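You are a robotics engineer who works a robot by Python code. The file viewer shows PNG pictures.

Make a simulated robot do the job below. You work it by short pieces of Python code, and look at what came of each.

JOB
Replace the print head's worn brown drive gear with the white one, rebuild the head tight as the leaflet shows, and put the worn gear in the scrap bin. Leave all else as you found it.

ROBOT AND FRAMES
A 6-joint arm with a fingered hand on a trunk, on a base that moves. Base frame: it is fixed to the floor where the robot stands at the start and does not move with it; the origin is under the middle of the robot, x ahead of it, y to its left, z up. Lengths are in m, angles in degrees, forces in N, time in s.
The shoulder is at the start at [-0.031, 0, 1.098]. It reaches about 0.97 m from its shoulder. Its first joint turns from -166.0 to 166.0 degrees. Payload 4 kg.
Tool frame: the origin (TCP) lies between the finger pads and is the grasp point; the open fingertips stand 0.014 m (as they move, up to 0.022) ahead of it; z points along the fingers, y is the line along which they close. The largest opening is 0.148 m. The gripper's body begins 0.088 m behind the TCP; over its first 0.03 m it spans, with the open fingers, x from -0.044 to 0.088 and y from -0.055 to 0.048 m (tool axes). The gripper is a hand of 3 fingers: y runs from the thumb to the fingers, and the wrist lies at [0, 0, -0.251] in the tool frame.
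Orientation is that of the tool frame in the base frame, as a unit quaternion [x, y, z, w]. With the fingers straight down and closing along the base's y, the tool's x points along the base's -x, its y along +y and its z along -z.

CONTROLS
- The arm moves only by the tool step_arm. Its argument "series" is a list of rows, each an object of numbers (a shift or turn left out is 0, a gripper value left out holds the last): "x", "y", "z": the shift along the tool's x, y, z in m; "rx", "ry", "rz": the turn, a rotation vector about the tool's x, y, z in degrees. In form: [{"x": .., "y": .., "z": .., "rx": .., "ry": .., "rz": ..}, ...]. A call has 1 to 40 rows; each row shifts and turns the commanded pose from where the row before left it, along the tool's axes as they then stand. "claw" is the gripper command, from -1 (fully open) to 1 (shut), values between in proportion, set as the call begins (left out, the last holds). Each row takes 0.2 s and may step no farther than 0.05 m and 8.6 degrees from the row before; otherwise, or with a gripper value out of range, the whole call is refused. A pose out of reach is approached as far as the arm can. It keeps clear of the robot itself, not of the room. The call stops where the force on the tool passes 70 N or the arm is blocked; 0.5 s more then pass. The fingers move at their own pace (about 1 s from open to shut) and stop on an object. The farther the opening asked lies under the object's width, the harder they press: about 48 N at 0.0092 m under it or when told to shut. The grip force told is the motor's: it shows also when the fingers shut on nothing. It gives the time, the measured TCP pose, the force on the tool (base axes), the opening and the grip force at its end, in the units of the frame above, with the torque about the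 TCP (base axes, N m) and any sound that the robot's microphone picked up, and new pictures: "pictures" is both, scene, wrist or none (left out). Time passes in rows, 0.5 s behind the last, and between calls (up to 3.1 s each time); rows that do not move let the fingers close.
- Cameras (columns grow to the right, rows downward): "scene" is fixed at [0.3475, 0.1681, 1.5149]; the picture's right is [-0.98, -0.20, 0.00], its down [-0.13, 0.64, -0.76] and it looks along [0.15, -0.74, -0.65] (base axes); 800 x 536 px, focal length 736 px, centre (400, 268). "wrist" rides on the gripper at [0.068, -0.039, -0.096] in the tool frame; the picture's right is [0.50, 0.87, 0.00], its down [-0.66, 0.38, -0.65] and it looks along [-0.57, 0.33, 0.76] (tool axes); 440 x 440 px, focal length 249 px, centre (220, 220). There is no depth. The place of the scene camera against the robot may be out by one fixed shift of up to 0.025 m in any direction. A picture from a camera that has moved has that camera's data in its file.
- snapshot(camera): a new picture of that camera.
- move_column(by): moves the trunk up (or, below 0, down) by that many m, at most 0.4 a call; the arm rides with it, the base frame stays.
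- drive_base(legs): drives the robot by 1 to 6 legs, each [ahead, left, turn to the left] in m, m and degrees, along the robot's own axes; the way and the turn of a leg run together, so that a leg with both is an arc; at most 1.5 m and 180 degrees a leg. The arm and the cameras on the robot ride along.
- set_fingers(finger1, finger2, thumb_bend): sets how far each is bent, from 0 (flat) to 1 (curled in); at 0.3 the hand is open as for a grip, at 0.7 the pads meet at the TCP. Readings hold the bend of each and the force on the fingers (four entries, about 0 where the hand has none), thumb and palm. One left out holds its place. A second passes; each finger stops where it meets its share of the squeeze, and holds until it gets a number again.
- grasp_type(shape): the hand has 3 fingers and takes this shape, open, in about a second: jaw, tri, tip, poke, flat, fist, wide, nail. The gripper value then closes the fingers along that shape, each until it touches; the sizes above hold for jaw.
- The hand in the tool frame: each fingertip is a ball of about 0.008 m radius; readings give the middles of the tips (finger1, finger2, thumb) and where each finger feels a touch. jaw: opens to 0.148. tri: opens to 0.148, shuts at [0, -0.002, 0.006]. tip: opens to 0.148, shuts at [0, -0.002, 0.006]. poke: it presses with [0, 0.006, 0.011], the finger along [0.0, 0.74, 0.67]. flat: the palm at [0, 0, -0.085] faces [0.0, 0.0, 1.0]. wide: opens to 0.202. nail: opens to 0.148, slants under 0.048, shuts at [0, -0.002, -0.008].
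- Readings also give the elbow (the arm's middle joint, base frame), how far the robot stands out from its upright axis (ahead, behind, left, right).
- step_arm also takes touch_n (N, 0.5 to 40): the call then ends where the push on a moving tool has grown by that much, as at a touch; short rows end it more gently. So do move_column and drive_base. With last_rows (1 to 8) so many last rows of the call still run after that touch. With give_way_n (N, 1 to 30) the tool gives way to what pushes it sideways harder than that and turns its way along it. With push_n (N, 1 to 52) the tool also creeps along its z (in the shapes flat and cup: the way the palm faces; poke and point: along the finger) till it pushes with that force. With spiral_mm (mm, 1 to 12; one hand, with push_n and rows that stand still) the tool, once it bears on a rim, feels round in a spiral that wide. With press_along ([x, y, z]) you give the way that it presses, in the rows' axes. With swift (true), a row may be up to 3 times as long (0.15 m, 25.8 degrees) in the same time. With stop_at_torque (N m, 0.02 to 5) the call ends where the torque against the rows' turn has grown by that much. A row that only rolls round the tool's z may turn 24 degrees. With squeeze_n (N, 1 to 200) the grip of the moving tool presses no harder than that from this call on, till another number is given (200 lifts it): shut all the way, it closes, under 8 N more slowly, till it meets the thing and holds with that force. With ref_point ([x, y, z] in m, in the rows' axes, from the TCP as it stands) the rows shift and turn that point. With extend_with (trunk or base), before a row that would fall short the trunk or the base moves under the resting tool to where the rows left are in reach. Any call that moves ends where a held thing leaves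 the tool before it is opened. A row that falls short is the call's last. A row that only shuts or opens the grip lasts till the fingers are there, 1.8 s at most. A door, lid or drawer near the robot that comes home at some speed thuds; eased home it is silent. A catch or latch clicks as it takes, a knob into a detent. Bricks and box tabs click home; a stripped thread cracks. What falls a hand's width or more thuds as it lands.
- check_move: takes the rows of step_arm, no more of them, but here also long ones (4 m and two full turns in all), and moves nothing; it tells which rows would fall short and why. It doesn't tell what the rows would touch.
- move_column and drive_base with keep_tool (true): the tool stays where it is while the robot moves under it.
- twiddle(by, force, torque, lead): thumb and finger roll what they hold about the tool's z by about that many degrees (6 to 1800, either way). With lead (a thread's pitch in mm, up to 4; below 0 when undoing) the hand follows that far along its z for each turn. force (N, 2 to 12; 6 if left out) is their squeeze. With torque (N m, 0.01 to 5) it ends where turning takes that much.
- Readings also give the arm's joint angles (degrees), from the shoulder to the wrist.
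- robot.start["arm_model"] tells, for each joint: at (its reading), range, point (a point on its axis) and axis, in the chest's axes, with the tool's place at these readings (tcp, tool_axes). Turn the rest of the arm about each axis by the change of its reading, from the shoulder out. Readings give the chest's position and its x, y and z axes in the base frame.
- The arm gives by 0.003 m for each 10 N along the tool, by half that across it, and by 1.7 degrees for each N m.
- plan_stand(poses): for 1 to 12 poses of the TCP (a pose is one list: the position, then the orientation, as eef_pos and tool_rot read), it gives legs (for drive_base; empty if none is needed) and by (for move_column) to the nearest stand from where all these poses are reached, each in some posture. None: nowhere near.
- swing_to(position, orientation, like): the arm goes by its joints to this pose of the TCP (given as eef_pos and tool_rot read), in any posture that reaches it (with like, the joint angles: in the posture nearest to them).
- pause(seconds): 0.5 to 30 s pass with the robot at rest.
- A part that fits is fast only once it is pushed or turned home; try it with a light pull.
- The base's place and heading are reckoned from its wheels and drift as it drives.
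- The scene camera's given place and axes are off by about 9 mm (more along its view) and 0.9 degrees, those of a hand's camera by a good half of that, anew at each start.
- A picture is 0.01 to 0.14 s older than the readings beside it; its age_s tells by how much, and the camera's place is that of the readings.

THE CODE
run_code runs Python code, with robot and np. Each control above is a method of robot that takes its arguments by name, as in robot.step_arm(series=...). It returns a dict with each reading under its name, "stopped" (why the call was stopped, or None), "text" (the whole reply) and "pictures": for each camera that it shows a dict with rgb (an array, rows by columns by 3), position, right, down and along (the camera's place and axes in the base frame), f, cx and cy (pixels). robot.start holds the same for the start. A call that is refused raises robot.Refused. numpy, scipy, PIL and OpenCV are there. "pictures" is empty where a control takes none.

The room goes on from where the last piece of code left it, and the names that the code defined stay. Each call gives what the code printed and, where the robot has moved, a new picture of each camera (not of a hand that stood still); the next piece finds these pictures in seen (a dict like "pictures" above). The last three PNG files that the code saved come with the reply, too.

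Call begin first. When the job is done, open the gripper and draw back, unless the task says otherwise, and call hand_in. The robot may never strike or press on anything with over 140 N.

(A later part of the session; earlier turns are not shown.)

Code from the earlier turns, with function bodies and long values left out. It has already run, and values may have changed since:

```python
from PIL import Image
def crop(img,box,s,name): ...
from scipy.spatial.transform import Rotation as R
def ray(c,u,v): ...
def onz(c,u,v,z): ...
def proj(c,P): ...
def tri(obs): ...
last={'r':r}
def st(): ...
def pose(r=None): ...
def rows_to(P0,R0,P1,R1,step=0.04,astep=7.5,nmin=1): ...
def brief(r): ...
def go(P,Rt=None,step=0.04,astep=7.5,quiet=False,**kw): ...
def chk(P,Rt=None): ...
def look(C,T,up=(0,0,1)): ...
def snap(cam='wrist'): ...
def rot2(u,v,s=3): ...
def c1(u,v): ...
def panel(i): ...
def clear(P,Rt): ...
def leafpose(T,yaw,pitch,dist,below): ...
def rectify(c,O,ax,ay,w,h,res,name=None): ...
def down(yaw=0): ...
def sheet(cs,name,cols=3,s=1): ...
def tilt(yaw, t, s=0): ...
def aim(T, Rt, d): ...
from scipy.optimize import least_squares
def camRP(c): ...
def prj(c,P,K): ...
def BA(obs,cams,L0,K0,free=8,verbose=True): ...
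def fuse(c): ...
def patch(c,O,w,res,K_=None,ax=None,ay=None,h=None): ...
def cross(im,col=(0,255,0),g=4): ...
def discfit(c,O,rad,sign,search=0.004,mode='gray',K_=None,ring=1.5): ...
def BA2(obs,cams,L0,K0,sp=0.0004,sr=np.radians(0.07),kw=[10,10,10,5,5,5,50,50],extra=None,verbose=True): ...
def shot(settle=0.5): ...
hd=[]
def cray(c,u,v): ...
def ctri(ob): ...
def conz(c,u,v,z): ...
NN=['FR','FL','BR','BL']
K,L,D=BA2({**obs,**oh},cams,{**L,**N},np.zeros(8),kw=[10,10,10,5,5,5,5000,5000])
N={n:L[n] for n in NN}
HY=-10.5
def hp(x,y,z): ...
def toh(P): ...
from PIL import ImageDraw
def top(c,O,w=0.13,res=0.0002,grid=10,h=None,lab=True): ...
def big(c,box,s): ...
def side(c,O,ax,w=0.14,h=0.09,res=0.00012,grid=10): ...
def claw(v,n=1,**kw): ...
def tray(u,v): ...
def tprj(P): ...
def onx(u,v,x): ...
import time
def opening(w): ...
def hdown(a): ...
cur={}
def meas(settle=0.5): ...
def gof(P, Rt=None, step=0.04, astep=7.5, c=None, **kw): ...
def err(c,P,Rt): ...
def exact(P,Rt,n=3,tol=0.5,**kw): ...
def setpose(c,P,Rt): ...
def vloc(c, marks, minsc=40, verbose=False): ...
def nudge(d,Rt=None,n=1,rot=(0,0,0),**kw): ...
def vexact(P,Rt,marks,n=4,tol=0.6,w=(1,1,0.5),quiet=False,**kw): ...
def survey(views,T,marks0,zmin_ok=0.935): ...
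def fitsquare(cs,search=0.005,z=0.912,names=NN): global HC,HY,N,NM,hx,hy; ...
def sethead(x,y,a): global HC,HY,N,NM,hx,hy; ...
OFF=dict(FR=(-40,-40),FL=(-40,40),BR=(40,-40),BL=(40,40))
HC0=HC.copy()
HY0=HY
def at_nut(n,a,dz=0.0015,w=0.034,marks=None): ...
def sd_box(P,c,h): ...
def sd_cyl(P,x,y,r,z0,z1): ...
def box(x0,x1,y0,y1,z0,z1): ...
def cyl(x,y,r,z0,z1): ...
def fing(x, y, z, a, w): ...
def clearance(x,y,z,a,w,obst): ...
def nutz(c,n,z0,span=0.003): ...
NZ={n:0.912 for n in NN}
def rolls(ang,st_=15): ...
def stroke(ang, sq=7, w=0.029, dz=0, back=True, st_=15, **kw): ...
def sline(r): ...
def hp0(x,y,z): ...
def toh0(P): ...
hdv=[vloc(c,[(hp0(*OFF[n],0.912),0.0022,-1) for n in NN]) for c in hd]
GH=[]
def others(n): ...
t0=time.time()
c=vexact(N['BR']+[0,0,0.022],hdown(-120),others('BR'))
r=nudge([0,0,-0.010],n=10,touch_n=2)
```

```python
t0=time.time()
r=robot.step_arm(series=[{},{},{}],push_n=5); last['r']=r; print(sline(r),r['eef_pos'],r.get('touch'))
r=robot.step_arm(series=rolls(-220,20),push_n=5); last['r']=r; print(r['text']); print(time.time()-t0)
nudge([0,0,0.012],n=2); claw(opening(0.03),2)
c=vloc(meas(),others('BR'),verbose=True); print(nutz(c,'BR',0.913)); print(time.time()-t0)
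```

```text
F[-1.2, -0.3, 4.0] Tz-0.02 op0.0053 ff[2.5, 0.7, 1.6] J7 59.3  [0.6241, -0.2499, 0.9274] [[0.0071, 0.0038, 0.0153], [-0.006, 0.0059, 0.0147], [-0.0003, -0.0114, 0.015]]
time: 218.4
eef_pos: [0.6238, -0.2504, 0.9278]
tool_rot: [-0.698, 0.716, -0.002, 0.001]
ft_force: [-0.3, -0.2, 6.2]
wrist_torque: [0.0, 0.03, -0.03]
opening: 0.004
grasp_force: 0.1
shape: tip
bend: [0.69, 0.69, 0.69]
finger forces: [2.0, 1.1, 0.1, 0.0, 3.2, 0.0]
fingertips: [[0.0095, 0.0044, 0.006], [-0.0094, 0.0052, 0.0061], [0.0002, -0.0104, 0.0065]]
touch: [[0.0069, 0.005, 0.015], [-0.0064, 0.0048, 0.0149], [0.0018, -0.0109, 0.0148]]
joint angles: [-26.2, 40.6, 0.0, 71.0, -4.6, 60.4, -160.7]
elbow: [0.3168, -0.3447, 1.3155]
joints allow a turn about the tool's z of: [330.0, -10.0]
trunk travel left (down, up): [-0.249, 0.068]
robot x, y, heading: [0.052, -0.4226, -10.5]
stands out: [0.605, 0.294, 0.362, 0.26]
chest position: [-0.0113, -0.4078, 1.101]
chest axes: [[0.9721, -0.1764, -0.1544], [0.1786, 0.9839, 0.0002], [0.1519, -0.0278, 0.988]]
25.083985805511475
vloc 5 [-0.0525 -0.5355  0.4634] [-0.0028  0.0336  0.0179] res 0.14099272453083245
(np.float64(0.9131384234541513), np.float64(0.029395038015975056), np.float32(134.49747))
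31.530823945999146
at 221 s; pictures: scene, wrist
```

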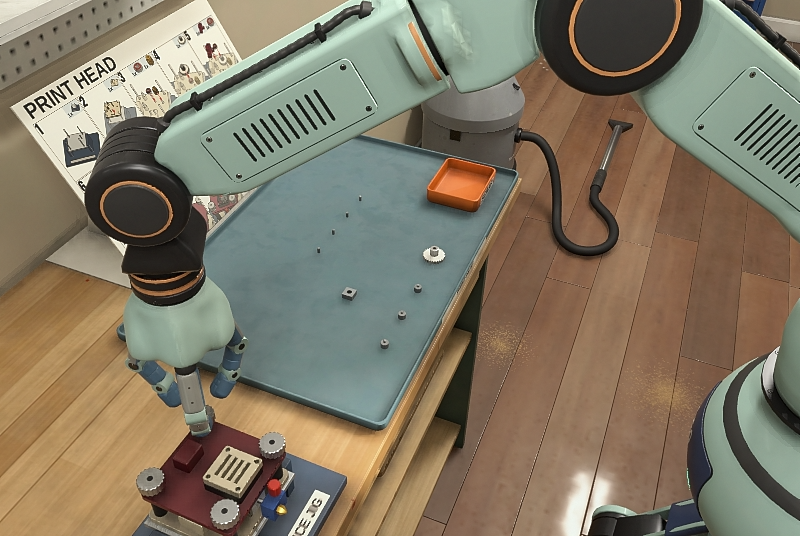

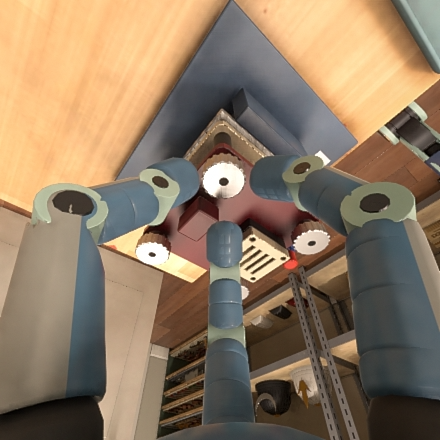

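```python
def yaw_now(c=None):
    Rt=(c['R'] if c else pose()[1]); v=(Rt*R.from_quat([0,1,0,0]).inv()).apply([1,0,0]); a=np.degrees(np.arctan2(v[1],v[0]))-HY
    j=(c['J'] if c else st()['joint angles']); ref=-86.9-j[0]-j[-1]
    return a+360*np.round((ref-a)/360)
def roll_to(a,**kw):
    d=yaw_now()-a
    if abs(d)<0.5: return st()
    r=robot.step_arm(series=rolls(d,23.5),**kw); last['r']=r; return r
def spin(n,a0,a1,push=5,marks=None,**kw):
    # press the tips on the nut's top and turn from a0 to a1; starts and ends above the nut
    roll_to(a0,claw=opening(0.004),squeeze_n=7)
    P=np.r_[N[n][:2],NZ[n]+0.019]
    c=vexact(P,hdown(a0),marks or others(n),n=2,tol=0.9,quiet=True); e=err(c,P,hdown(a0))[0]
    r=nudge([0,0,-0.007],n=4,touch_n=2)
    if not r['stopped']: print('no touch',r['eef_pos'])
    r=robot.step_arm(series=[{}]+rolls(a0-a1,22),push_n=push,**kw); last['r']=r
    print('spin',n,np.round(e,1),r['eef_pos'],sline(r))
    nudge([0,0,0.012],n=1,claw=opening(0.03))
    return r
def upd(n,guess=0.0005,span=0.003):
    c=vloc(meas(),others(n)); o=nutz(c,n,NZ[n]+guess,span); print('nut',n,o,'nv',c.get('nv')); cur['c']=c
    if o and o[1]<0.8: NZ[n]=o[0]
    return o
NZ['BR']=0.9131
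t0=time.time()
for k in range(2):
    spin('BR',-220,100); upd('BR'); print(yaw_now(),time.time()-t0)
```

```text
spin BR [ 0.7 -0.4  0.4] [0.6232, -0.2515, 0.9278] F[1.3, -1.4, 4.8] Tz-0.02 op0.0047 ff[0.1, 0.1, 6.1] J7 -160.8 
nut BR (np.float64(0.9133861442402982), np.float64(0.022078442182618865), np.float32(119.43299)) nv 5
99.99301260037988 48.331780195236206
spin BR [0.  0.3 0.1] [0.6234, -0.2496, 0.9296] F[1.7, 2.1, 6.0] Tz-0.02 op0.0043 ff[1.4, 5.0, 0.0] J7 -160.5 
nut BR (np.float64(0.9134238071926167), np.float64(0.0552479890235367), np.float32(128.72104)) nv 5
99.83112973509671 94.42271375656128
at 243 s; pictures: scene, wrist
```

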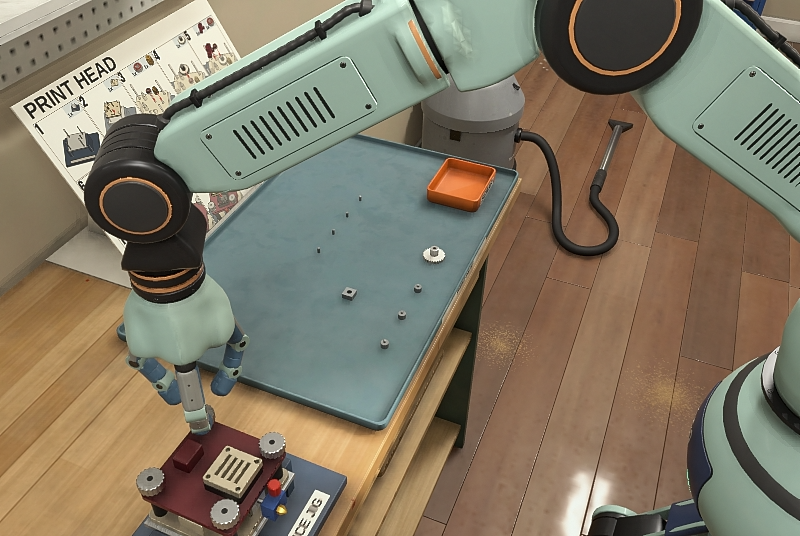

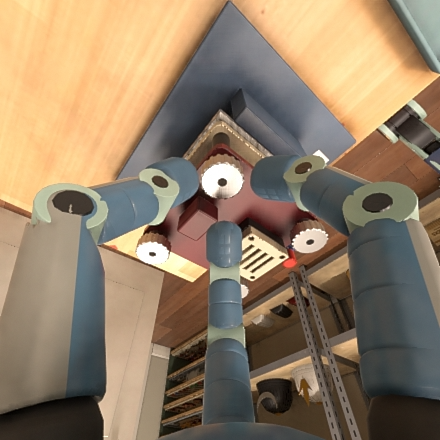

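```python
def at_nut(n,a,dz=0.0015,w=0.033,marks=None):
    marks=others(n) if marks is None else marks
    Rt=hdown(a); P=np.r_[N[n][:2],NZ[n]+dz]
    far=np.linalg.norm((pose()[0]-P)[:2])>0.005
    zs=0.955 if far else P[2]+0.018
    if pose()[0][2]<zs-0.004: nudge([0,0,zs-pose()[0][2]],n=2)
    roll_to(a,claw=opening(w))
    if abs(st()['opening']-w)>0.003: claw(opening(w),2)
    if far: go(np.r_[P[:2],0.955],Rt,quiet=True)
    c=vexact(P+[0,0,0.018],Rt,marks,tol=1.0,quiet=True)
    r=gof(P,Rt,c=c,step=0.005,touch_n=4)
    if r['stopped']: brief(r); return None
    return vexact(P,Rt,marks,touch_n=4)
cA=at_nut('BR',15)
r=claw(1,3,squeeze_n=7); print(sline(r),r['mean force'])
for i in range(4):
    v=pose()[1].inv().apply([0,0,0.001])
    r=robot.step_arm(series=[dict(x=v[0],y=v[1],z=v[2]),{},{}]); last['r']=r; print(r['eef_pos'],sline(r),r['mean force'],r['fingertips'])
    if r['mean force'][2]<-4: break
c=vloc(meas(),others('BR'),verbose=True); print(nutz(c,'BR',0.915))
```

```text
err mm [0.3599 0.0396 0.3305] [ 0.3148 -0.1691 -0.0979] nv 3
F[1.2, -0.1, 0.1] Tz0.00 op0.0195 ff[4.5, 4.4, 5.3] J7 -76.0  [0.22, -0.04, 0.33]
[0.6229, -0.2504, 0.9152] F[1.0, -0.9, -0.4] Tz0.00 op0.0194 ff[3.9, 3.5, 6.0] J7 -75.9  [1.36, -0.78, 0.16] [[0.0162, 0.0088, 0.0063], [-0.0148, 0.0084, 0.0056], [-0.0002, -0.0183, 0.0066]]
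[0.623, -0.2504, 0.9156] F[0.6, -1.7, -1.6] Tz0.01 op0.0194 ff[5.3, 4.3, 6.2] J7 -75.9  [0.35, -0.85, -2.48] [[0.0162, 0.0088, 0.0063], [-0.0138, 0.0078, 0.0053], [-0.0002, -0.0183, 0.0066]]
[0.6231, -0.2504, 0.9156] F[0.5, -1.4, -2.6] Tz-0.01 op0.0197 ff[5.8, 4.9, 6.8] J7 -75.9  [0.34, -0.52, -3.14] [[0.0162, 0.0088, 0.0063], [-0.0138, 0.0078, 0.0053], [-0.0002, -0.0183, 0.0066]]
[0.6233, -0.2504, 0.9166] F[1.1, -2.3, -5.8] Tz-0.02 op0.0198 ff[5.0, 5.1, 7.7] J7 -75.9  [1.75, -1.91, -4.99] [[0.0162, 0.0088, 0.0063], [-0.0138, 0.0078, 0.0053], [-0.0002, -0.0183, 0.0066]]
vloc 4 [-0.3887  0.0486  0.3513] [-0.0163  0.0432  0.0305] res 1.3058707198278512
(np.float64(0.9132505971734731), np.float64(0.002943603075239125), np.float32(54.34171))
at 252 s; pictures: scene, wrist
```

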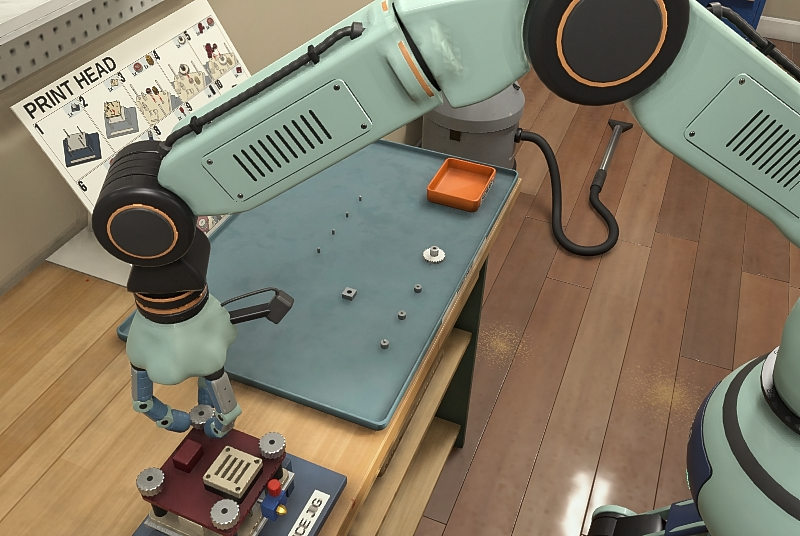

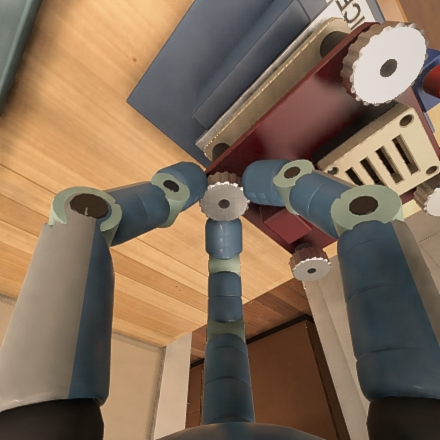

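```python
t0=time.time()
r=robot.step_arm(series=[dict(z=0.001)]+rolls(-30)+[{},{}]); last['r']=r; print(r['eef_pos'],sline(r),r['mean force'])
r=robot.step_arm(series=[{}]+rolls(60,20)+[dict(z=0.002)],claw=opening(0.028)); last['r']=r
def pstroke(ang,pull=0.002,sq=7):
    r=robot.step_arm(series=[{},dict(z=-pull)]+rolls(ang,20)+[{},{}],claw=1.0,squeeze_n=sq); last['r']=r; print(r['eef_pos'],sline(r),r['mean force']); return r
def pback(ang,pull=0.002,w=0.028):
    r=robot.step_arm(series=[{},dict(z=pull)]+rolls(-ang,22),claw=opening(w)); last['r']=r; return r
upd('BR',0); tex=[cur['c']]
for i in range(3):
    r=pstroke(-60)
    if r['mean force'][2]>-1.0: print('free?'); break
    pback(-60); upd('BR',0); tex.append(cur['c'])
print(time.time()-t0)
sheet([np.clip((patch(x,np.r_[N['BR'][:2],NZ['BR']],0.03,0.0001).astype(float)-130)*3+130,0,255).astype(np.uint8) for x in tex],'a.png',cols=4)
```

```text
[0.623, -0.2501, 0.9168] F[-0.2, -0.8, -3.5] Tz-0.03 op0.0196 ff[5.8, 4.8, 6.3] J7 -106.2  [-0.1, 0.57, -3.83]
nut BR (np.float64(0.9137352552880691), np.float64(0.02641820211422675), np.float32(54.317413)) nv 3
[0.6216, -0.2496, 0.9166] F[-1.3, -1.4, -2.0] Tz-0.02 op0.0172 ff[6.3, 6.8, 7.6] J7 -106.2  [-1.1, -1.78, -2.84]
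nut BR (np.float64(0.9136046116012879), np.float64(0.20817971563649634), np.float32(54.438305)) nv 3
[0.6218, -0.2508, 0.9168] F[-2.6, -0.2, -3.7] Tz-0.05 op0.0201 ff[6.0, 5.0, 5.8] J7 -106.3  [-2.83, -1.77, -4.06]
nut BR (np.float64(0.9140626184058396), np.float64(0.11984514718673794), np.float32(54.85658)) nv 3
[0.6224, -0.2499, 0.9163] F[0.4, -1.8, -6.1] Tz-0.01 op0.0200 ff[5.8, 4.8, 7.2] J7 -106.1  [-2.21, -1.11, -4.95]
nut BR (np.float64(0.9141272550824392), np.float64(0.05284511784624965), np.float32(57.939186)) nv 3
108.7920434474945
at 271 s; pictures: scene, wrist, a.png
```

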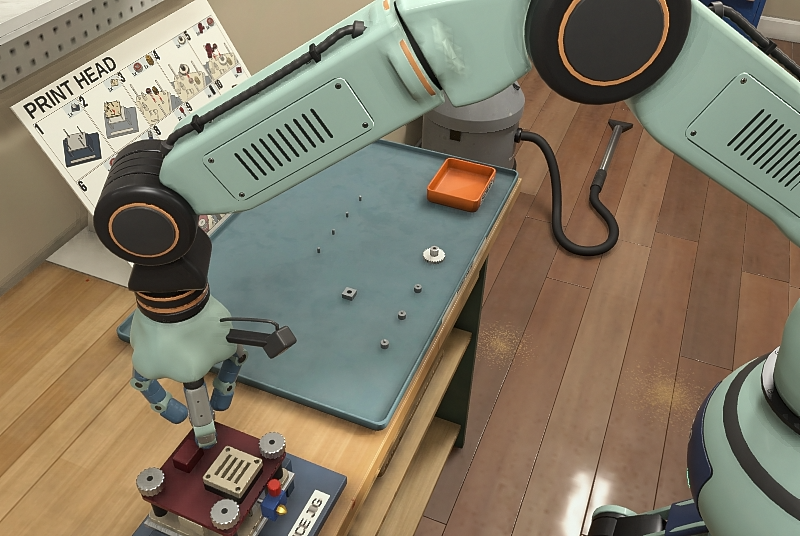

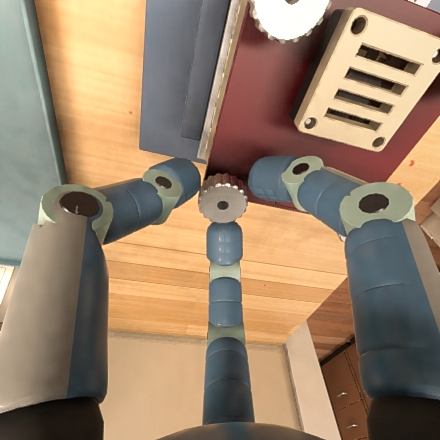

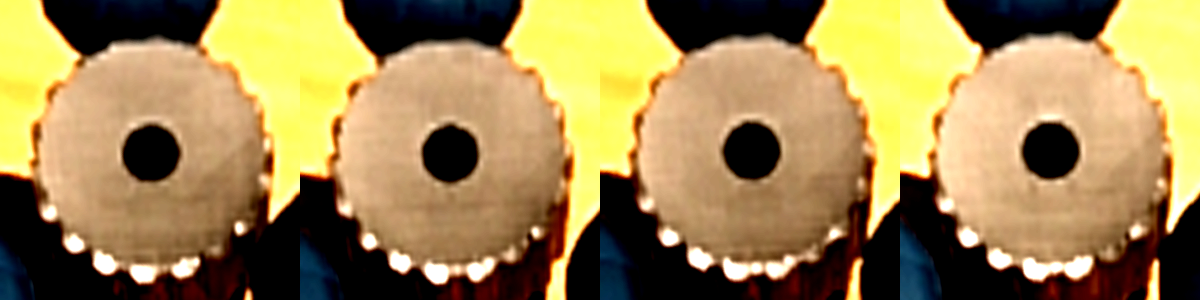

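```python
t0=time.time()
nudge([0,0,0.02],n=2)
def spin(n,a0,a1,push=13,w=0.006,marks=None,**kw):
    roll_to(a0,claw=opening(w),squeeze_n=7)
    P=np.r_[N[n][:2],NZ[n]+0.019]
    c=vexact(P,hdown(a0),marks or others(n),n=2,tol=0.9,quiet=True); e=err(c,P,hdown(a0))[0]
    r=nudge([0,0,-0.007],n=4,touch_n=3)
    if not r['stopped']: print('no touch',r['eef_pos'])
    r=robot.step_arm(series=[{},{}]+rolls(a0-a1,22),push_n=push,**kw); last['r']=r
    print('spin',n,np.round(e,1),r['eef_pos'],sline(r),r.get('touch'))
    nudge([0,0,0.006],n=1); nudge([0,0,0.008],n=1,claw=opening(0.03))
    return r
spin('BR',-220,100); upd('BR'); print(time.time()-t0)
```

```text
spin BR [-0.8 -0.4 -0.1] [0.6221, -0.2513, 0.9309] F[-1.1, -0.5, 11.9] Tz-0.05 op0.0086 ff[5.1, 4.5, 2.5] J7 -160.8  [[0.008, 0.0042, 0.0141], [-0.008, 0.0029, 0.0148], [-0.0001, -0.012, 0.0143]]
nut BR (np.float64(0.9147308608005843), np.float64(0.04847040300022152), np.float32(129.05862)) nv 5
65.06445717811584
at 283 s; pictures: scene, wrist
```

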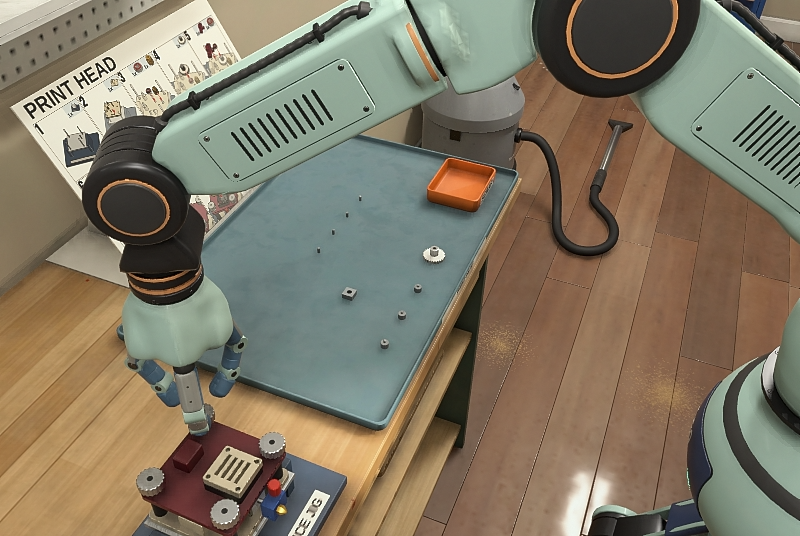

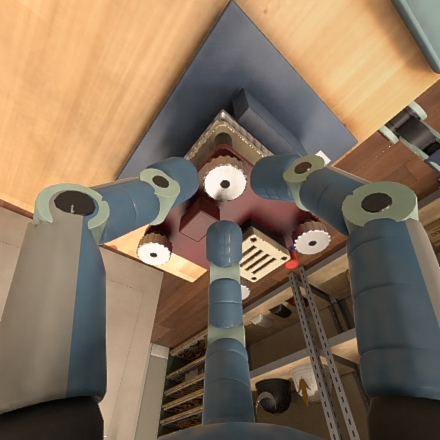

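```python
t0=time.time()
for k in range(4):
    z0=NZ['BR']; spin('BR',-220,100); o=upd('BR')
    if NZ['BR']-z0<0.0003: break
print(time.time()-t0)
```

```text
spin BR [ 0.1 -0.1 -0.4] [0.6218, -0.2506, 0.9305] F[0.5, 0.5, 16.0] Tz-0.07 op0.0058 ff[8.5, 6.8, 0.0] J7 -160.4  [[0.0085, 0.0054, 0.0146], [-0.0066, 0.0057, 0.0148], None]
nut BR (np.float64(0.9153734448487688), np.float64(0.11439935036579738), np.float32(125.52907)) nv 5
spin BR [ 1.4 -0.9  0.2] [0.621, -0.2522, 0.9307] F[-4.8, -2.7, 12.8] Tz-0.04 op0.0074 ff[8.6, 4.3, 0.1] J7 -161.4  [[0.0088, 0.0025, 0.0151], [-0.0097, 0.006, 0.015], None]
nut BR (np.float64(0.915364739577974), np.float64(0.2567993468119017), np.float32(114.59334)) nv 5
114.00599002838135
at 309 s; pictures: scene, wrist
```

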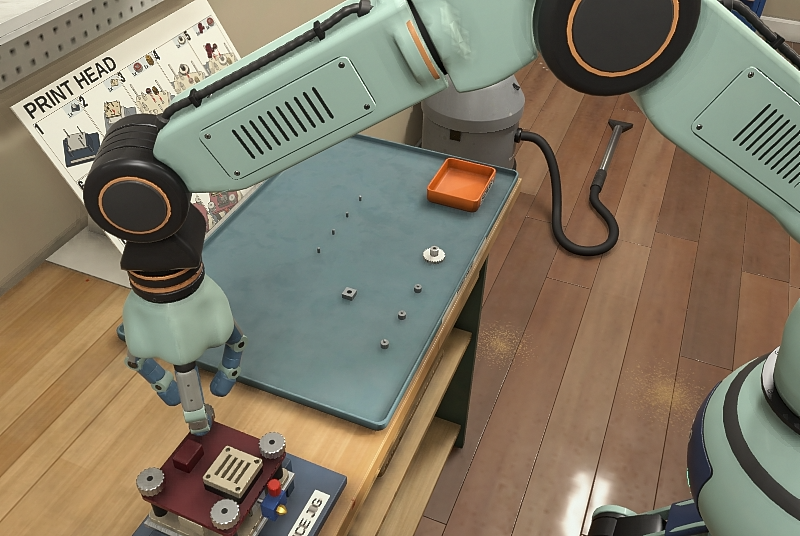

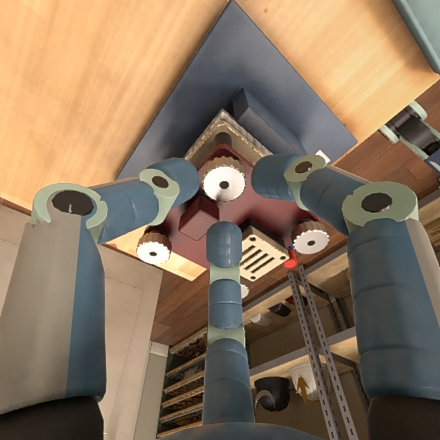

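```python
def pulltest(n=4,stp=0.001,lim=-3):
    for i in range(n):
        v=pose()[1].inv().apply([0,0,stp])
        r=robot.step_arm(series=[dict(x=v[0],y=v[1],z=v[2]),{},{}]); last['r']=r; print(r['eef_pos'],sline(r),r['mean force'])
        if r['mean force'][2]<lim: return i+1
    return 0
cA=at_nut('BR',-15)
r=claw(1,3,squeeze_n=7); print(sline(r),r['mean force'])
k=pulltest(); print(k)
c=vloc(meas(),others('BR'),verbose=True); print(nutz(c,'BR',0.917))
```

```text
err mm [ 0.1367 -0.3391 -0.5666] [0.372  0.1413 0.0326] nv 3
F[0.2, -0.1, 0.1] Tz0.01 op0.0220 ff[4.9, 4.7, 4.3] J7 -46.3  [0.0, 0.23, 0.37]
[0.6232, -0.2499, 0.9171] F[-0.5, 0.6, -0.1] Tz0.00 op0.0214 ff[5.8, 4.7, 5.3] J7 -46.4  [-1.4, 1.31, -0.18]
[0.6231, -0.2497, 0.9191] F[-0.2, 0.3, -0.2] Tz-0.01 op0.0221 ff[5.5, 5.2, 5.7] J7 -46.3  [-1.11, 0.35, -0.47]
[0.6236, -0.2504, 0.9198] F[-0.5, 2.7, -1.2] Tz-0.01 op0.0221 ff[5.9, 5.4, 4.9] J7 -46.4  [-1.09, 1.99, -1.17]
[0.6236, -0.2507, 0.9197] F[-0.6, 1.1, -1.2] Tz0.02 op0.0221 ff[5.8, 5.5, 5.7] J7 -46.3  [-0.22, 0.83, -0.8]
0
vloc 3 [-0.6755  0.179   0.8537] [-0.0024  0.0492 -0.0626] res 0.22938091300198948
(np.float64(0.9204698944172552), np.float64(0.7852365380899083), np.float32(51.70088))
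at 320 s; pictures: scene, wrist
```

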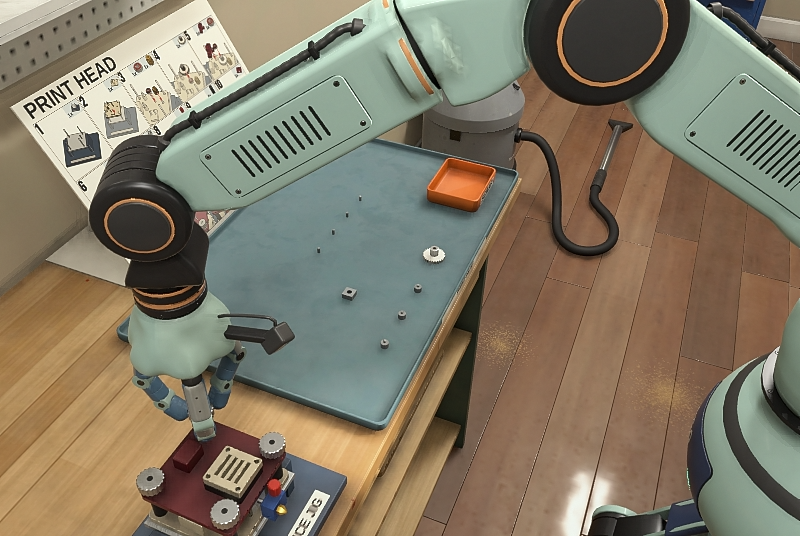

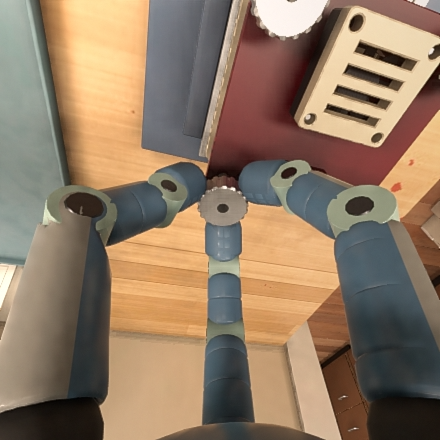

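```python
r=nudge([0,0,0.016],n=8,touch_n=4); print(r['eef_pos'],sline(r))
r=nudge([0,0,0.02],n=4); print(r['eef_pos'],sline(r),r['fingertips'],r.get('touch'))
c=vloc(meas(),others('BR'),verbose=True)
Image.fromarray(big(c,(140,110,320,270),7)).save('a.png')
s=snap('scene'); crop(s['rgb'],(120,340,300,480),6,'b.png')
```

```text
[0.6245, -0.2511, 0.9366] F[-0.1, 0.0, -0.3] Tz-0.02 op0.0222 ff[5.2, 5.7, 6.5] J7 -46.4 
[0.6228, -0.251, 0.9576] F[0.3, 0.1, 0.2] Tz0.01 op0.0222 ff[5.2, 5.9, 6.6] J7 -46.5  [[0.015, 0.0085, 0.0059], [-0.0155, 0.008, 0.0059], [-0.0006, -0.0192, 0.0049]] [[0.0094, 0.0049, 0.0066], [-0.0121, 0.004, 0.0061], [-0.0008, -0.013, 0.0052]]
vloc 4 [-0.158  -0.1845 -0.202 ] [-0.0519 -0.0246  0.0466] res 0.4256697152040374
at 326 s; pictures: scene, wrist, a.png, b.png
```

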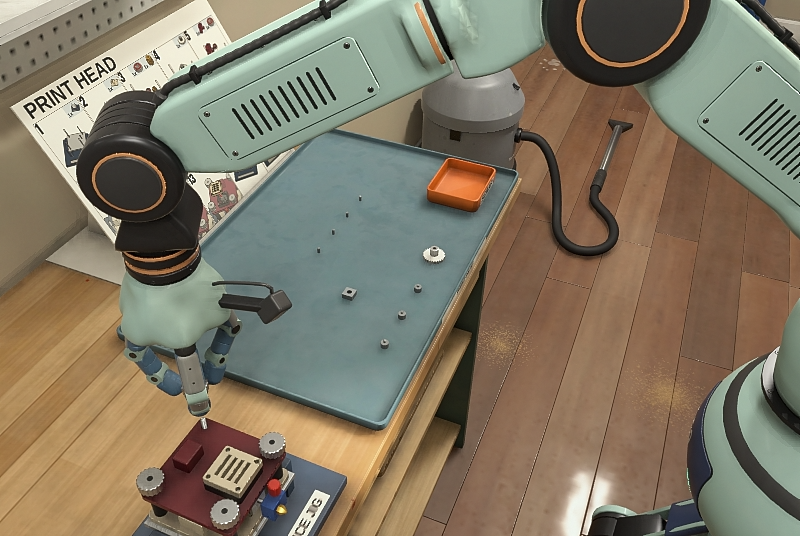

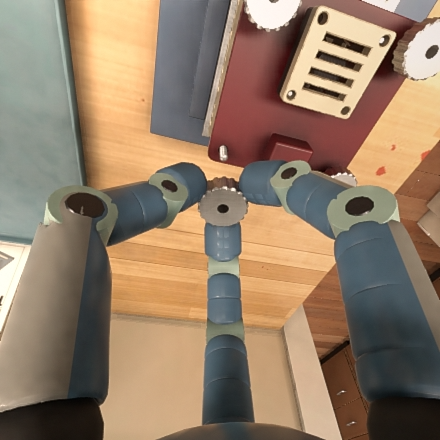

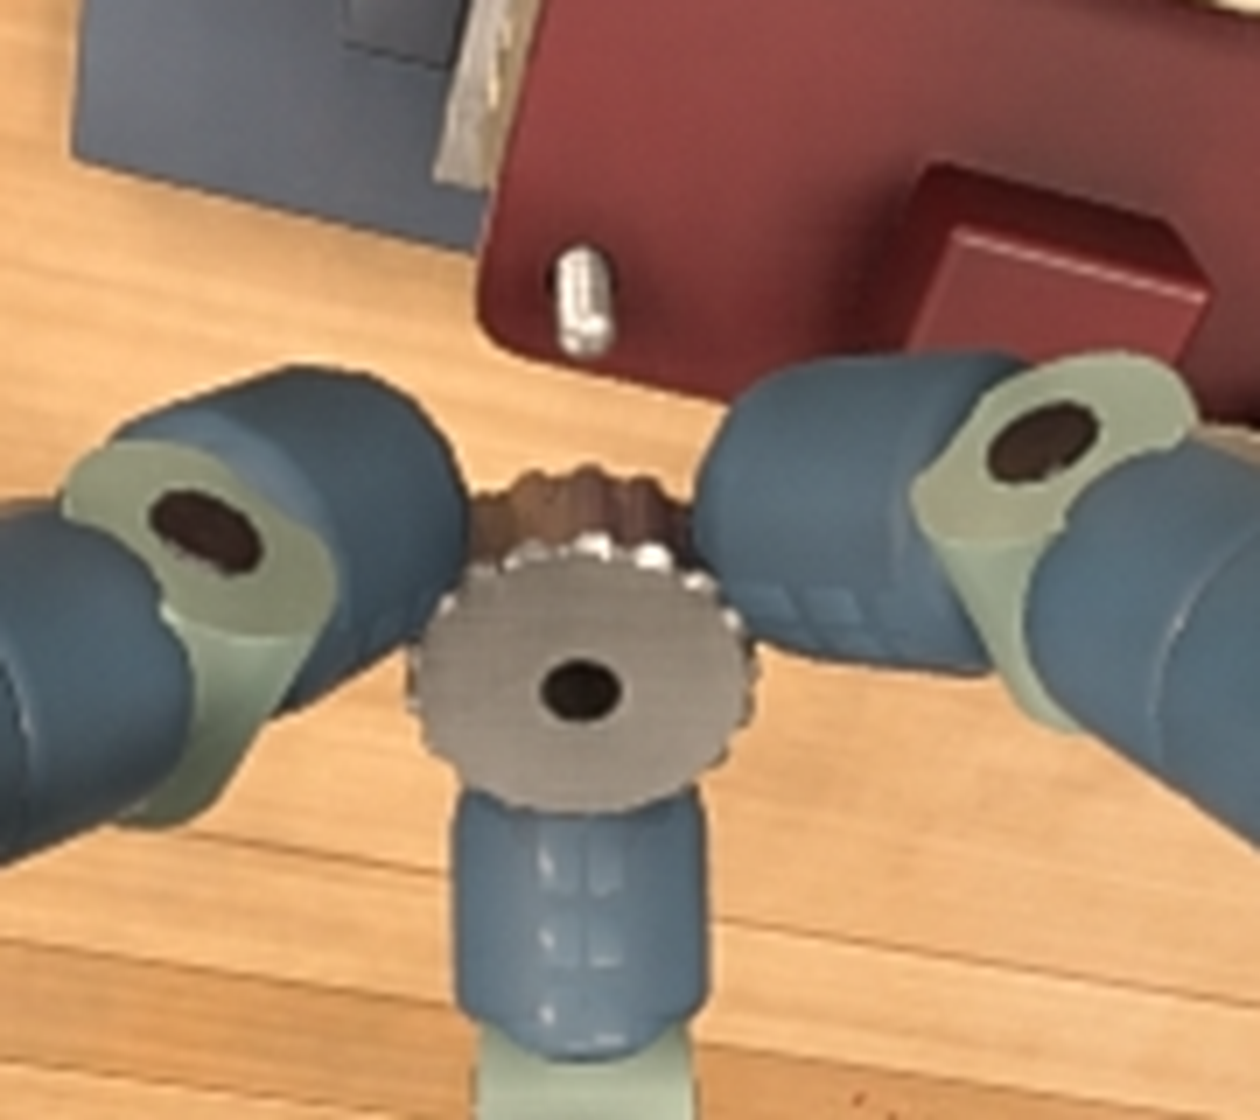

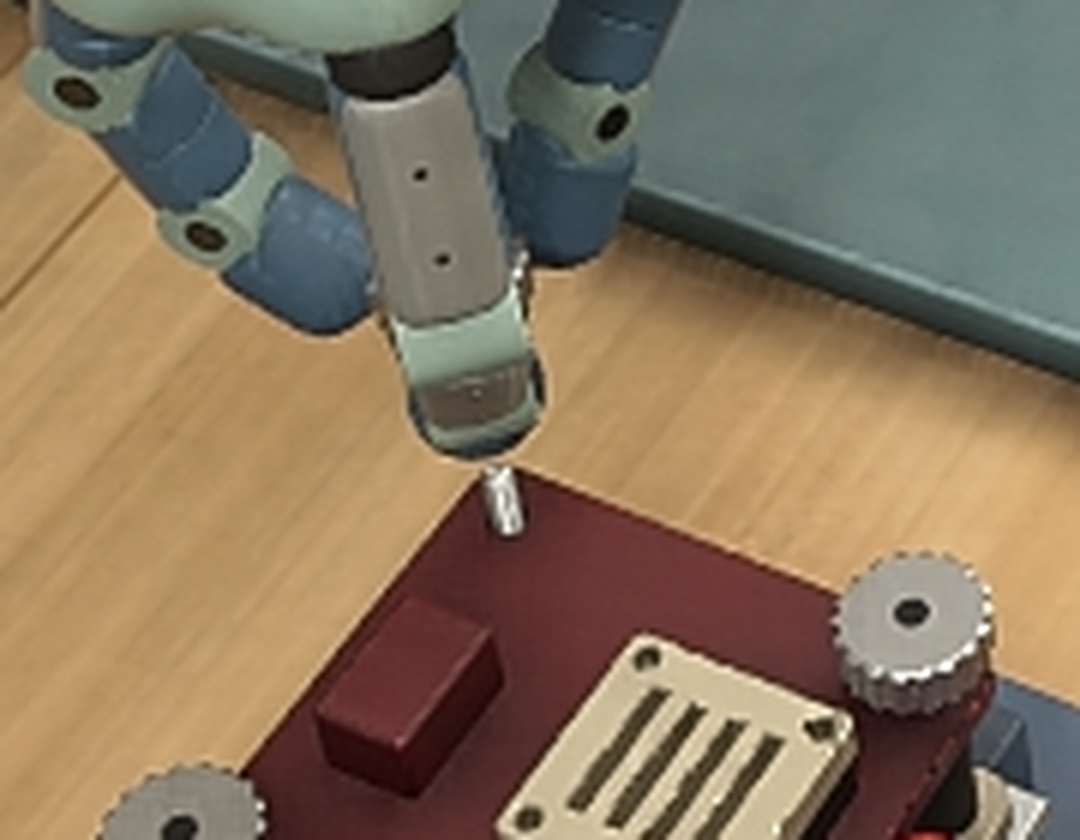

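```python
def inhand(c,zt,rad=0.0022,sign=-1,search=0.003,mode='gray',xy=(0,0)):
    # centre of a disc that lies in the tool plane z=zt
    O=c['P']+c['R'].apply([xy[0],xy[1],zt]); o=discfit(c,O,rad,sign,search=search,mode=mode)
    if not o: return None
    oo,d=tray(*o[0]); return oo+d*(zt-oo[2])/d[2],o[2]
NZ['BR']=None
h=inhand(c,0.001); print(h)
MM=[(L['sq'],0.0037,-1),(L['gear'],0.0027,-1)]+[(L[s],0.0055,1,'red') for s in('s1','s2','s3')]+[(L[s],0.002,1,'red') for s in('p1','p2','p3','p4')]
for pn in ('p1','p2','p3','p4'): chk(L[pn]+[0,0,0.012],down(-100))
```

```text
(array([-0.0009, -0.    ,  0.001 ]), np.float32(64.19554))
every row is in reach
fingertips at the last pose, as now bent (base frame): [[0.646, -0.655, 0.797], [0.641, -0.686, 0.797], [0.617, -0.665, 0.798]]
every row is in reach
fingertips at the last pose, as now bent (base frame): [[0.637, -0.704, 0.797], [0.632, -0.735, 0.797], [0.608, -0.714, 0.798]]
every row is in reach
fingertips at the last pose, as now bent (base frame): [[0.628, -0.754, 0.797], [0.623, -0.784, 0.797], [0.599, -0.764, 0.798]]
every row is in reach
fingertips at the last pose, as now bent (base frame): [[0.619, -0.802, 0.797], [0.614, -0.833, 0.797], [0.59, -0.812, 0.798]]
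at 326 s; pictures: scene, wrist
```

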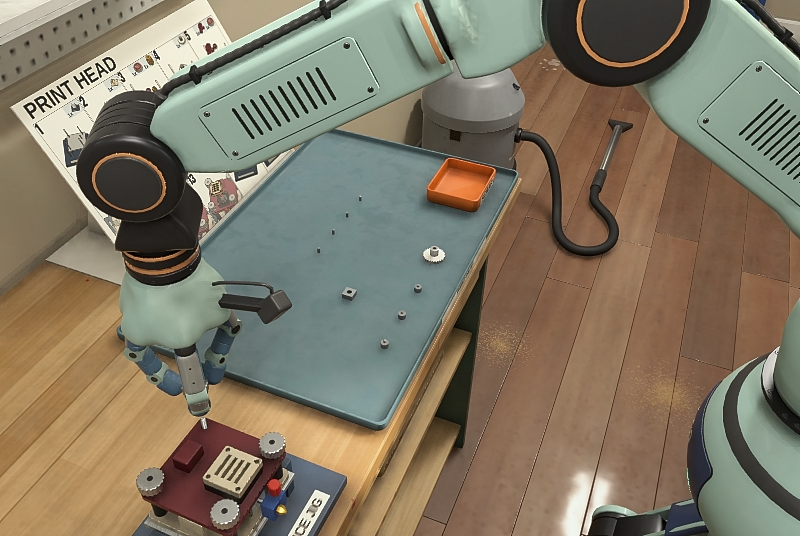

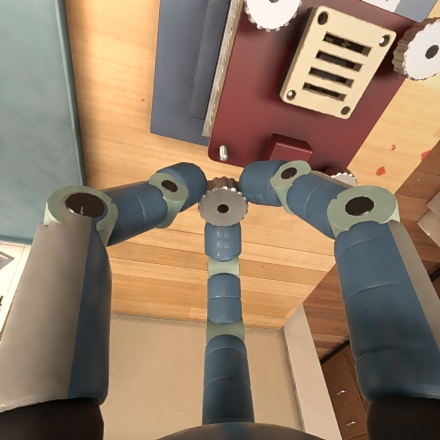

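```python
t0=time.time()
Rt=down(-131)
go(np.r_[pose()[0][:2],0.98],quiet=True)
go([0.60,-0.50,0.95],down(-70),quiet=True)
go(L['p4']+[0,0,0.06],Rt,quiet=True)
c=vloc(meas(),MM,minsc=15,verbose=True); h=inhand(c,0.001); print(h,c['J'])
P=L['p4']+[0,0,0.004]-Rt.apply([h[0][0],h[0][1],0.020])
def vloc(c,marks,minsc=None,verbose=False,search=0.002):
    ob=[]
    for m in marks:
        o=discfit(c,m[0],m[1],m[2],search=search,mode=m[3] if len(m)>3 else 'gray')
        if o and o[2]>(m[4] if len(m)>4 else 40): ob.append((m[0],o[0]))
    for it in range(3):
        if not ob: return c
        Ps=np.array([o[0] for o in ob]); uv=np.array([o[1] for o in ob])
        def f(x):
            cc=setpose(c,c['P']+x[:3],R.from_rotvec(x[3:])*c['R'])
            return np.r_[((prj(cc,Ps,K)-uv)/0.15).ravel(),x[:3]/0.0004,x[3:]/np.radians(0.07)]
        s=least_squares(f,np.zeros(6),x_scale=1e-3,loss='soft_l1',f_scale=2); x=s.x
        rs=np.linalg.norm(s.fun[:2*len(ob)].reshape(-1,2),axis=1)*0.15
        if rs.max()<0.7 or it==2: break
        ob.pop(int(rs.argmax()))
    if verbose: print('vloc',len(ob),x[:3]*1000,np.degrees(x[3:]),'res',rs)
    cc=setpose(c,c['P']+x[:3],R.from_rotvec(x[3:])*c['R']); cc['nv']=len(ob); return cc
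MM=[(L['sq'],0.0037,-1),(L['gear'],0.0027,-1)]+[(L[s],0.0055,1,'red',35) for s in('s1','s2','s3')]+[(L[s],0.002,1,'red',30) for s in('p1','p2','p3','p4')]
c=vexact(P,Rt,MM,tol=0.5,step=0.01,touch_n=3); vloc(c,MM,verbose=True); print(time.time()-t0)
```

```text
vloc 2 [-1.2686 -0.0974 -0.1752] [-0.0006  0.0219 -0.0026] res 0.07677485512070348
(array([-0.002 ,  0.0005,  0.001 ]), np.float32(133.36392)) [24.4, 68.5, 0.0, 26.6, 3.4, 76.8, 5.3]
err mm [-0.2288  0.022  -0.5063] [-0.1657  0.0807 -0.1638] nv 1
vloc 1 [-0.0145  0.0009  0.0003] [0.     0.0002 0.0004] res [0.0009]
32.56136679649353
at 338 s; pictures: scene, wrist
```

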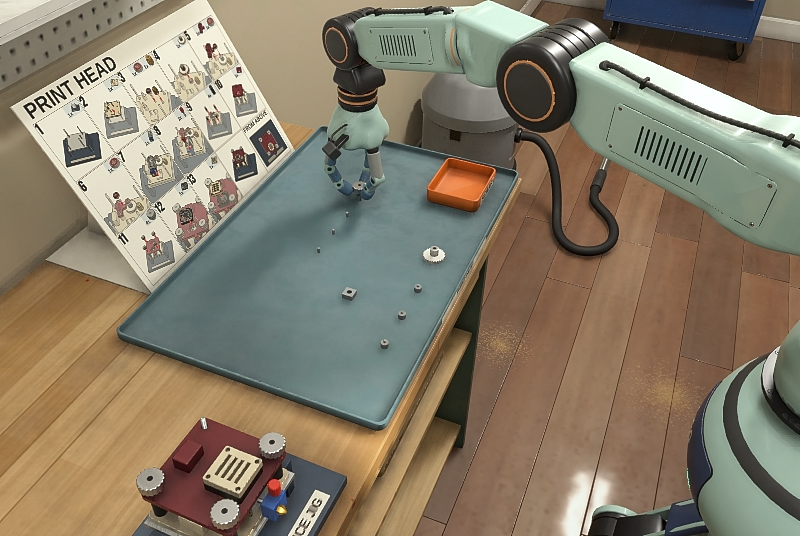

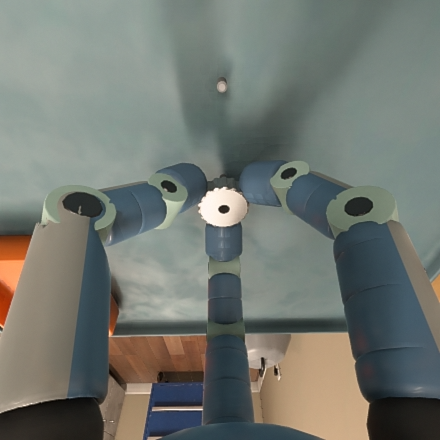

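```python
def circ(cen,rad,ax=(0,0,1),n=60):
    ax=np.array(ax,float);ax/=np.linalg.norm(ax); u=np.cross(ax,[0.3,0.9,0.1]);u/=np.linalg.norm(u);v=np.cross(ax,u); t=np.linspace(0,2*np.pi,n)[:,None]
    return np.array(cen)+rad*(np.cos(t)*u+np.sin(t)*v)
def overlay(c,curves,box=(170,150,280,250),s=10,gain=1.0,tool=True):
    a=np.clip(c['rgb']*gain,0,255).astype(np.uint8)
    im=Image.fromarray(a).crop(box).resize(((box[2]-box[0])*s,(box[3]-box[1])*s),Image.BICUBIC); d=ImageDraw.Draw(im)
    for cv in curves:
        uv=tprj(cv) if tool else prj(c,cv,K); d.line([((u-box[0])*s,(v-box[1])*s) for u,v in uv],fill=(0,255,0),width=1)
    return np.array(im)
h=inhand(c,0.001)[0]; print(h,c['tips'],st()['touch'],st()['finger forces'])
Image.fromarray(overlay(c,[circ(h,0.012),circ(h,0.0027),circ(h+[0,0,0.01],0.012),circ(h+[0,0,0.019],0.006)],gain=1.0)).save('a.png')
s=snap('scene'); crop(s['rgb'],(320,160,400,225),12,'b.png')
```

```text
[-0.001   0.0003  0.001 ] [[ 0.0155  0.0068  0.0062]
 [-0.0164  0.0082  0.0062]
 [ 0.     -0.0183  0.005 ]] [[0.0096, 0.0059, 0.0058], [-0.0111, 0.0049, 0.0046], [-0.0009, -0.0132, 0.0049]] [5.0, 6.0, 0.0, 0.1, 5.7, 0.1]
at 338 s; pictures: a.png, b.png
```

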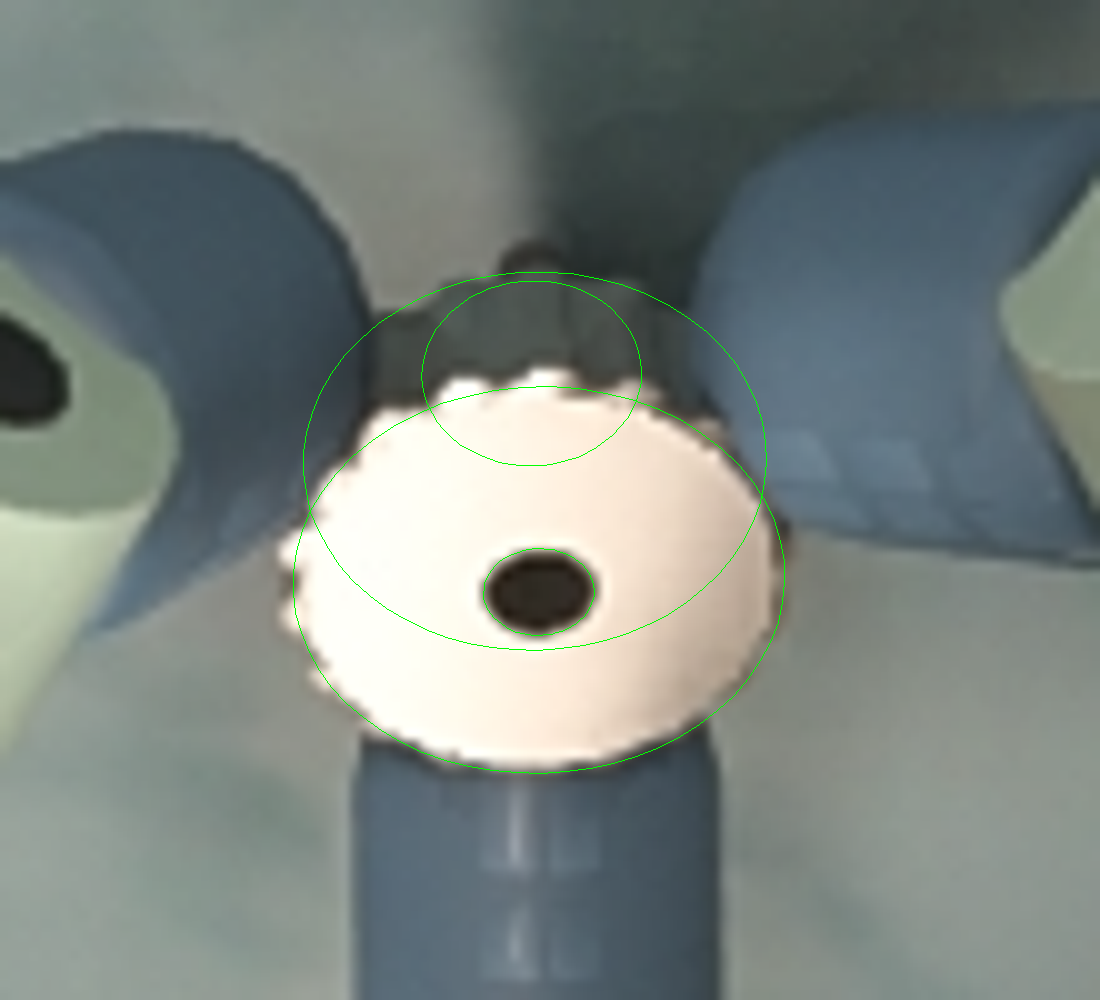

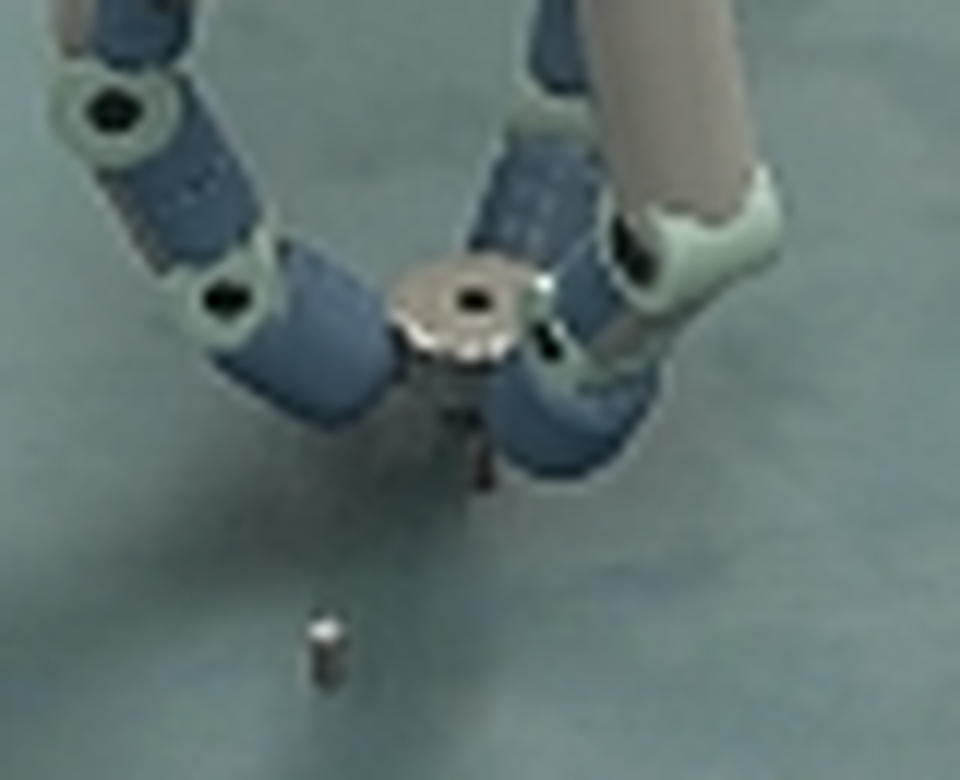

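```python
h=inhand(c,0.0005)[0]
P=L['p4']+[0,0,0.003]-Rt.apply([h[0],h[1],0.0195])
c=vexact(P,Rt,MM,tol=0.45,step=0.01,touch_n=3); print(inhand(c,0.0005))
r=nudge([0,0,-0.014],n=14,touch_n=3); print(r['eef_pos'],sline(r))
c=vloc(meas(),MM,verbose=True); print(c['P'],inhand(c,0.0005),st()['mean force'])
```

```text
err mm [-0.0062 -0.1888  0.0394] [-0.217   0.1096 -0.0452] nv 1
(array([-0.0004, -0.0006,  0.0005]), np.float32(125.50035))
[0.6098, -0.8175, 0.802] F[0.1, -0.2, 1.1] Tz0.00 op0.0224 ff[5.1, 6.9, 6.4] J7 6.0 stopped in row 14: the force on the tool changed by as much as was asked; the commanded pose now lies on the row's line, as far along as the tool got
vloc 1 [-0.0734  0.0552 -0.0105] [0.     0.0005 0.0022] res [0.0049]
[ 0.6095 -0.8165  0.8024] (array([-0.0009, -0.0007,  0.0005]), np.float32(135.17746)) [0.28, -0.05, 0.8]
at 346 s; pictures: scene, wrist
```

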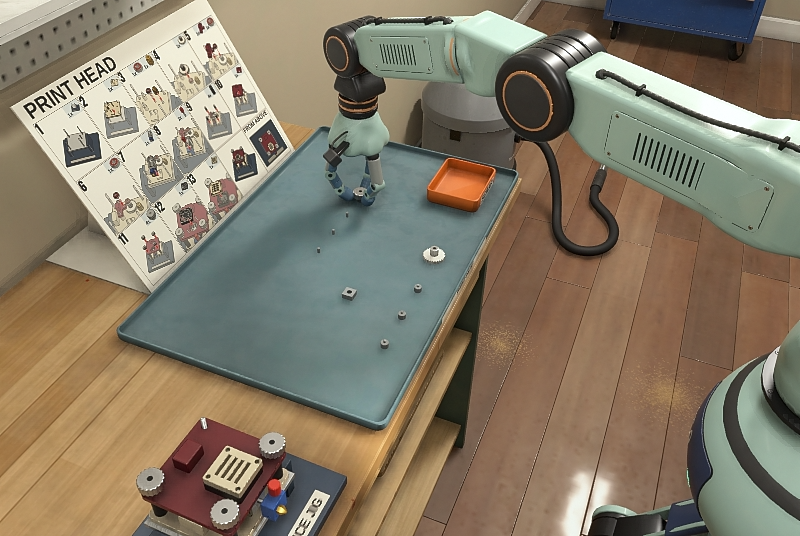

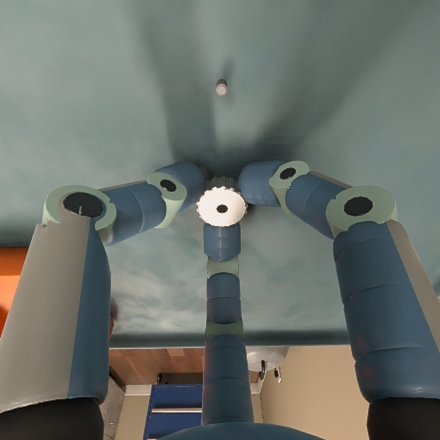

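```python
claw(opening(0.034),2); nudge([0,0,0.03],n=3); c=meas(); cP4=c
nudge([0,0,0.13],n=4)
go([0.60,-0.50,0.98],down(-70),quiet=True)
go(np.r_[N['BL'][:2],0.965],hdown(-105),quiet=True)
cA=at_nut('BL',-105,dz=0.002)
def crack(sq=10,steps=10,da=-1.0):
    r=claw(1,3,squeeze_n=sq); print(sline(r),r['mean force']); out=[]
    for i in range(steps):
        r=robot.step_arm(series=[dict(rz=da)]); last['r']=r; out.append(r['wrist_torque'][2])
        if np.linalg.norm(r['ft_force'])>7 or r['stopped']: print('!',sline(r)); break
    print(out,sline(r),r['fingertips']); return r
r=crack()
Image.fromarray(cP4['rgb']).save('a.png')
```

```text
err mm [-0.1466  0.2657  0.0587] [ 0.0789  0.0959 -0.045 ] nv 2
F[0.4, -0.2, 0.0] Tz0.02 op0.0233 ff[5.6, 5.8, 4.9] J7 50.3  [0.23, -0.25, 0.11]
[-0.01, -0.03, 0.0, -0.04, -0.02, -0.08, -0.12, -0.11, -0.1, -0.15] F[1.8, -1.6, 0.2] Tz-0.15 op0.0227 ff[9.5, 7.8, 6.5] J7 40.5  [[0.0148, 0.0091, 0.0045], [-0.0149, 0.0082, 0.0047], [-0.0004, -0.0179, 0.0048]]
at 366 s; pictures: scene, wrist, a.png
```

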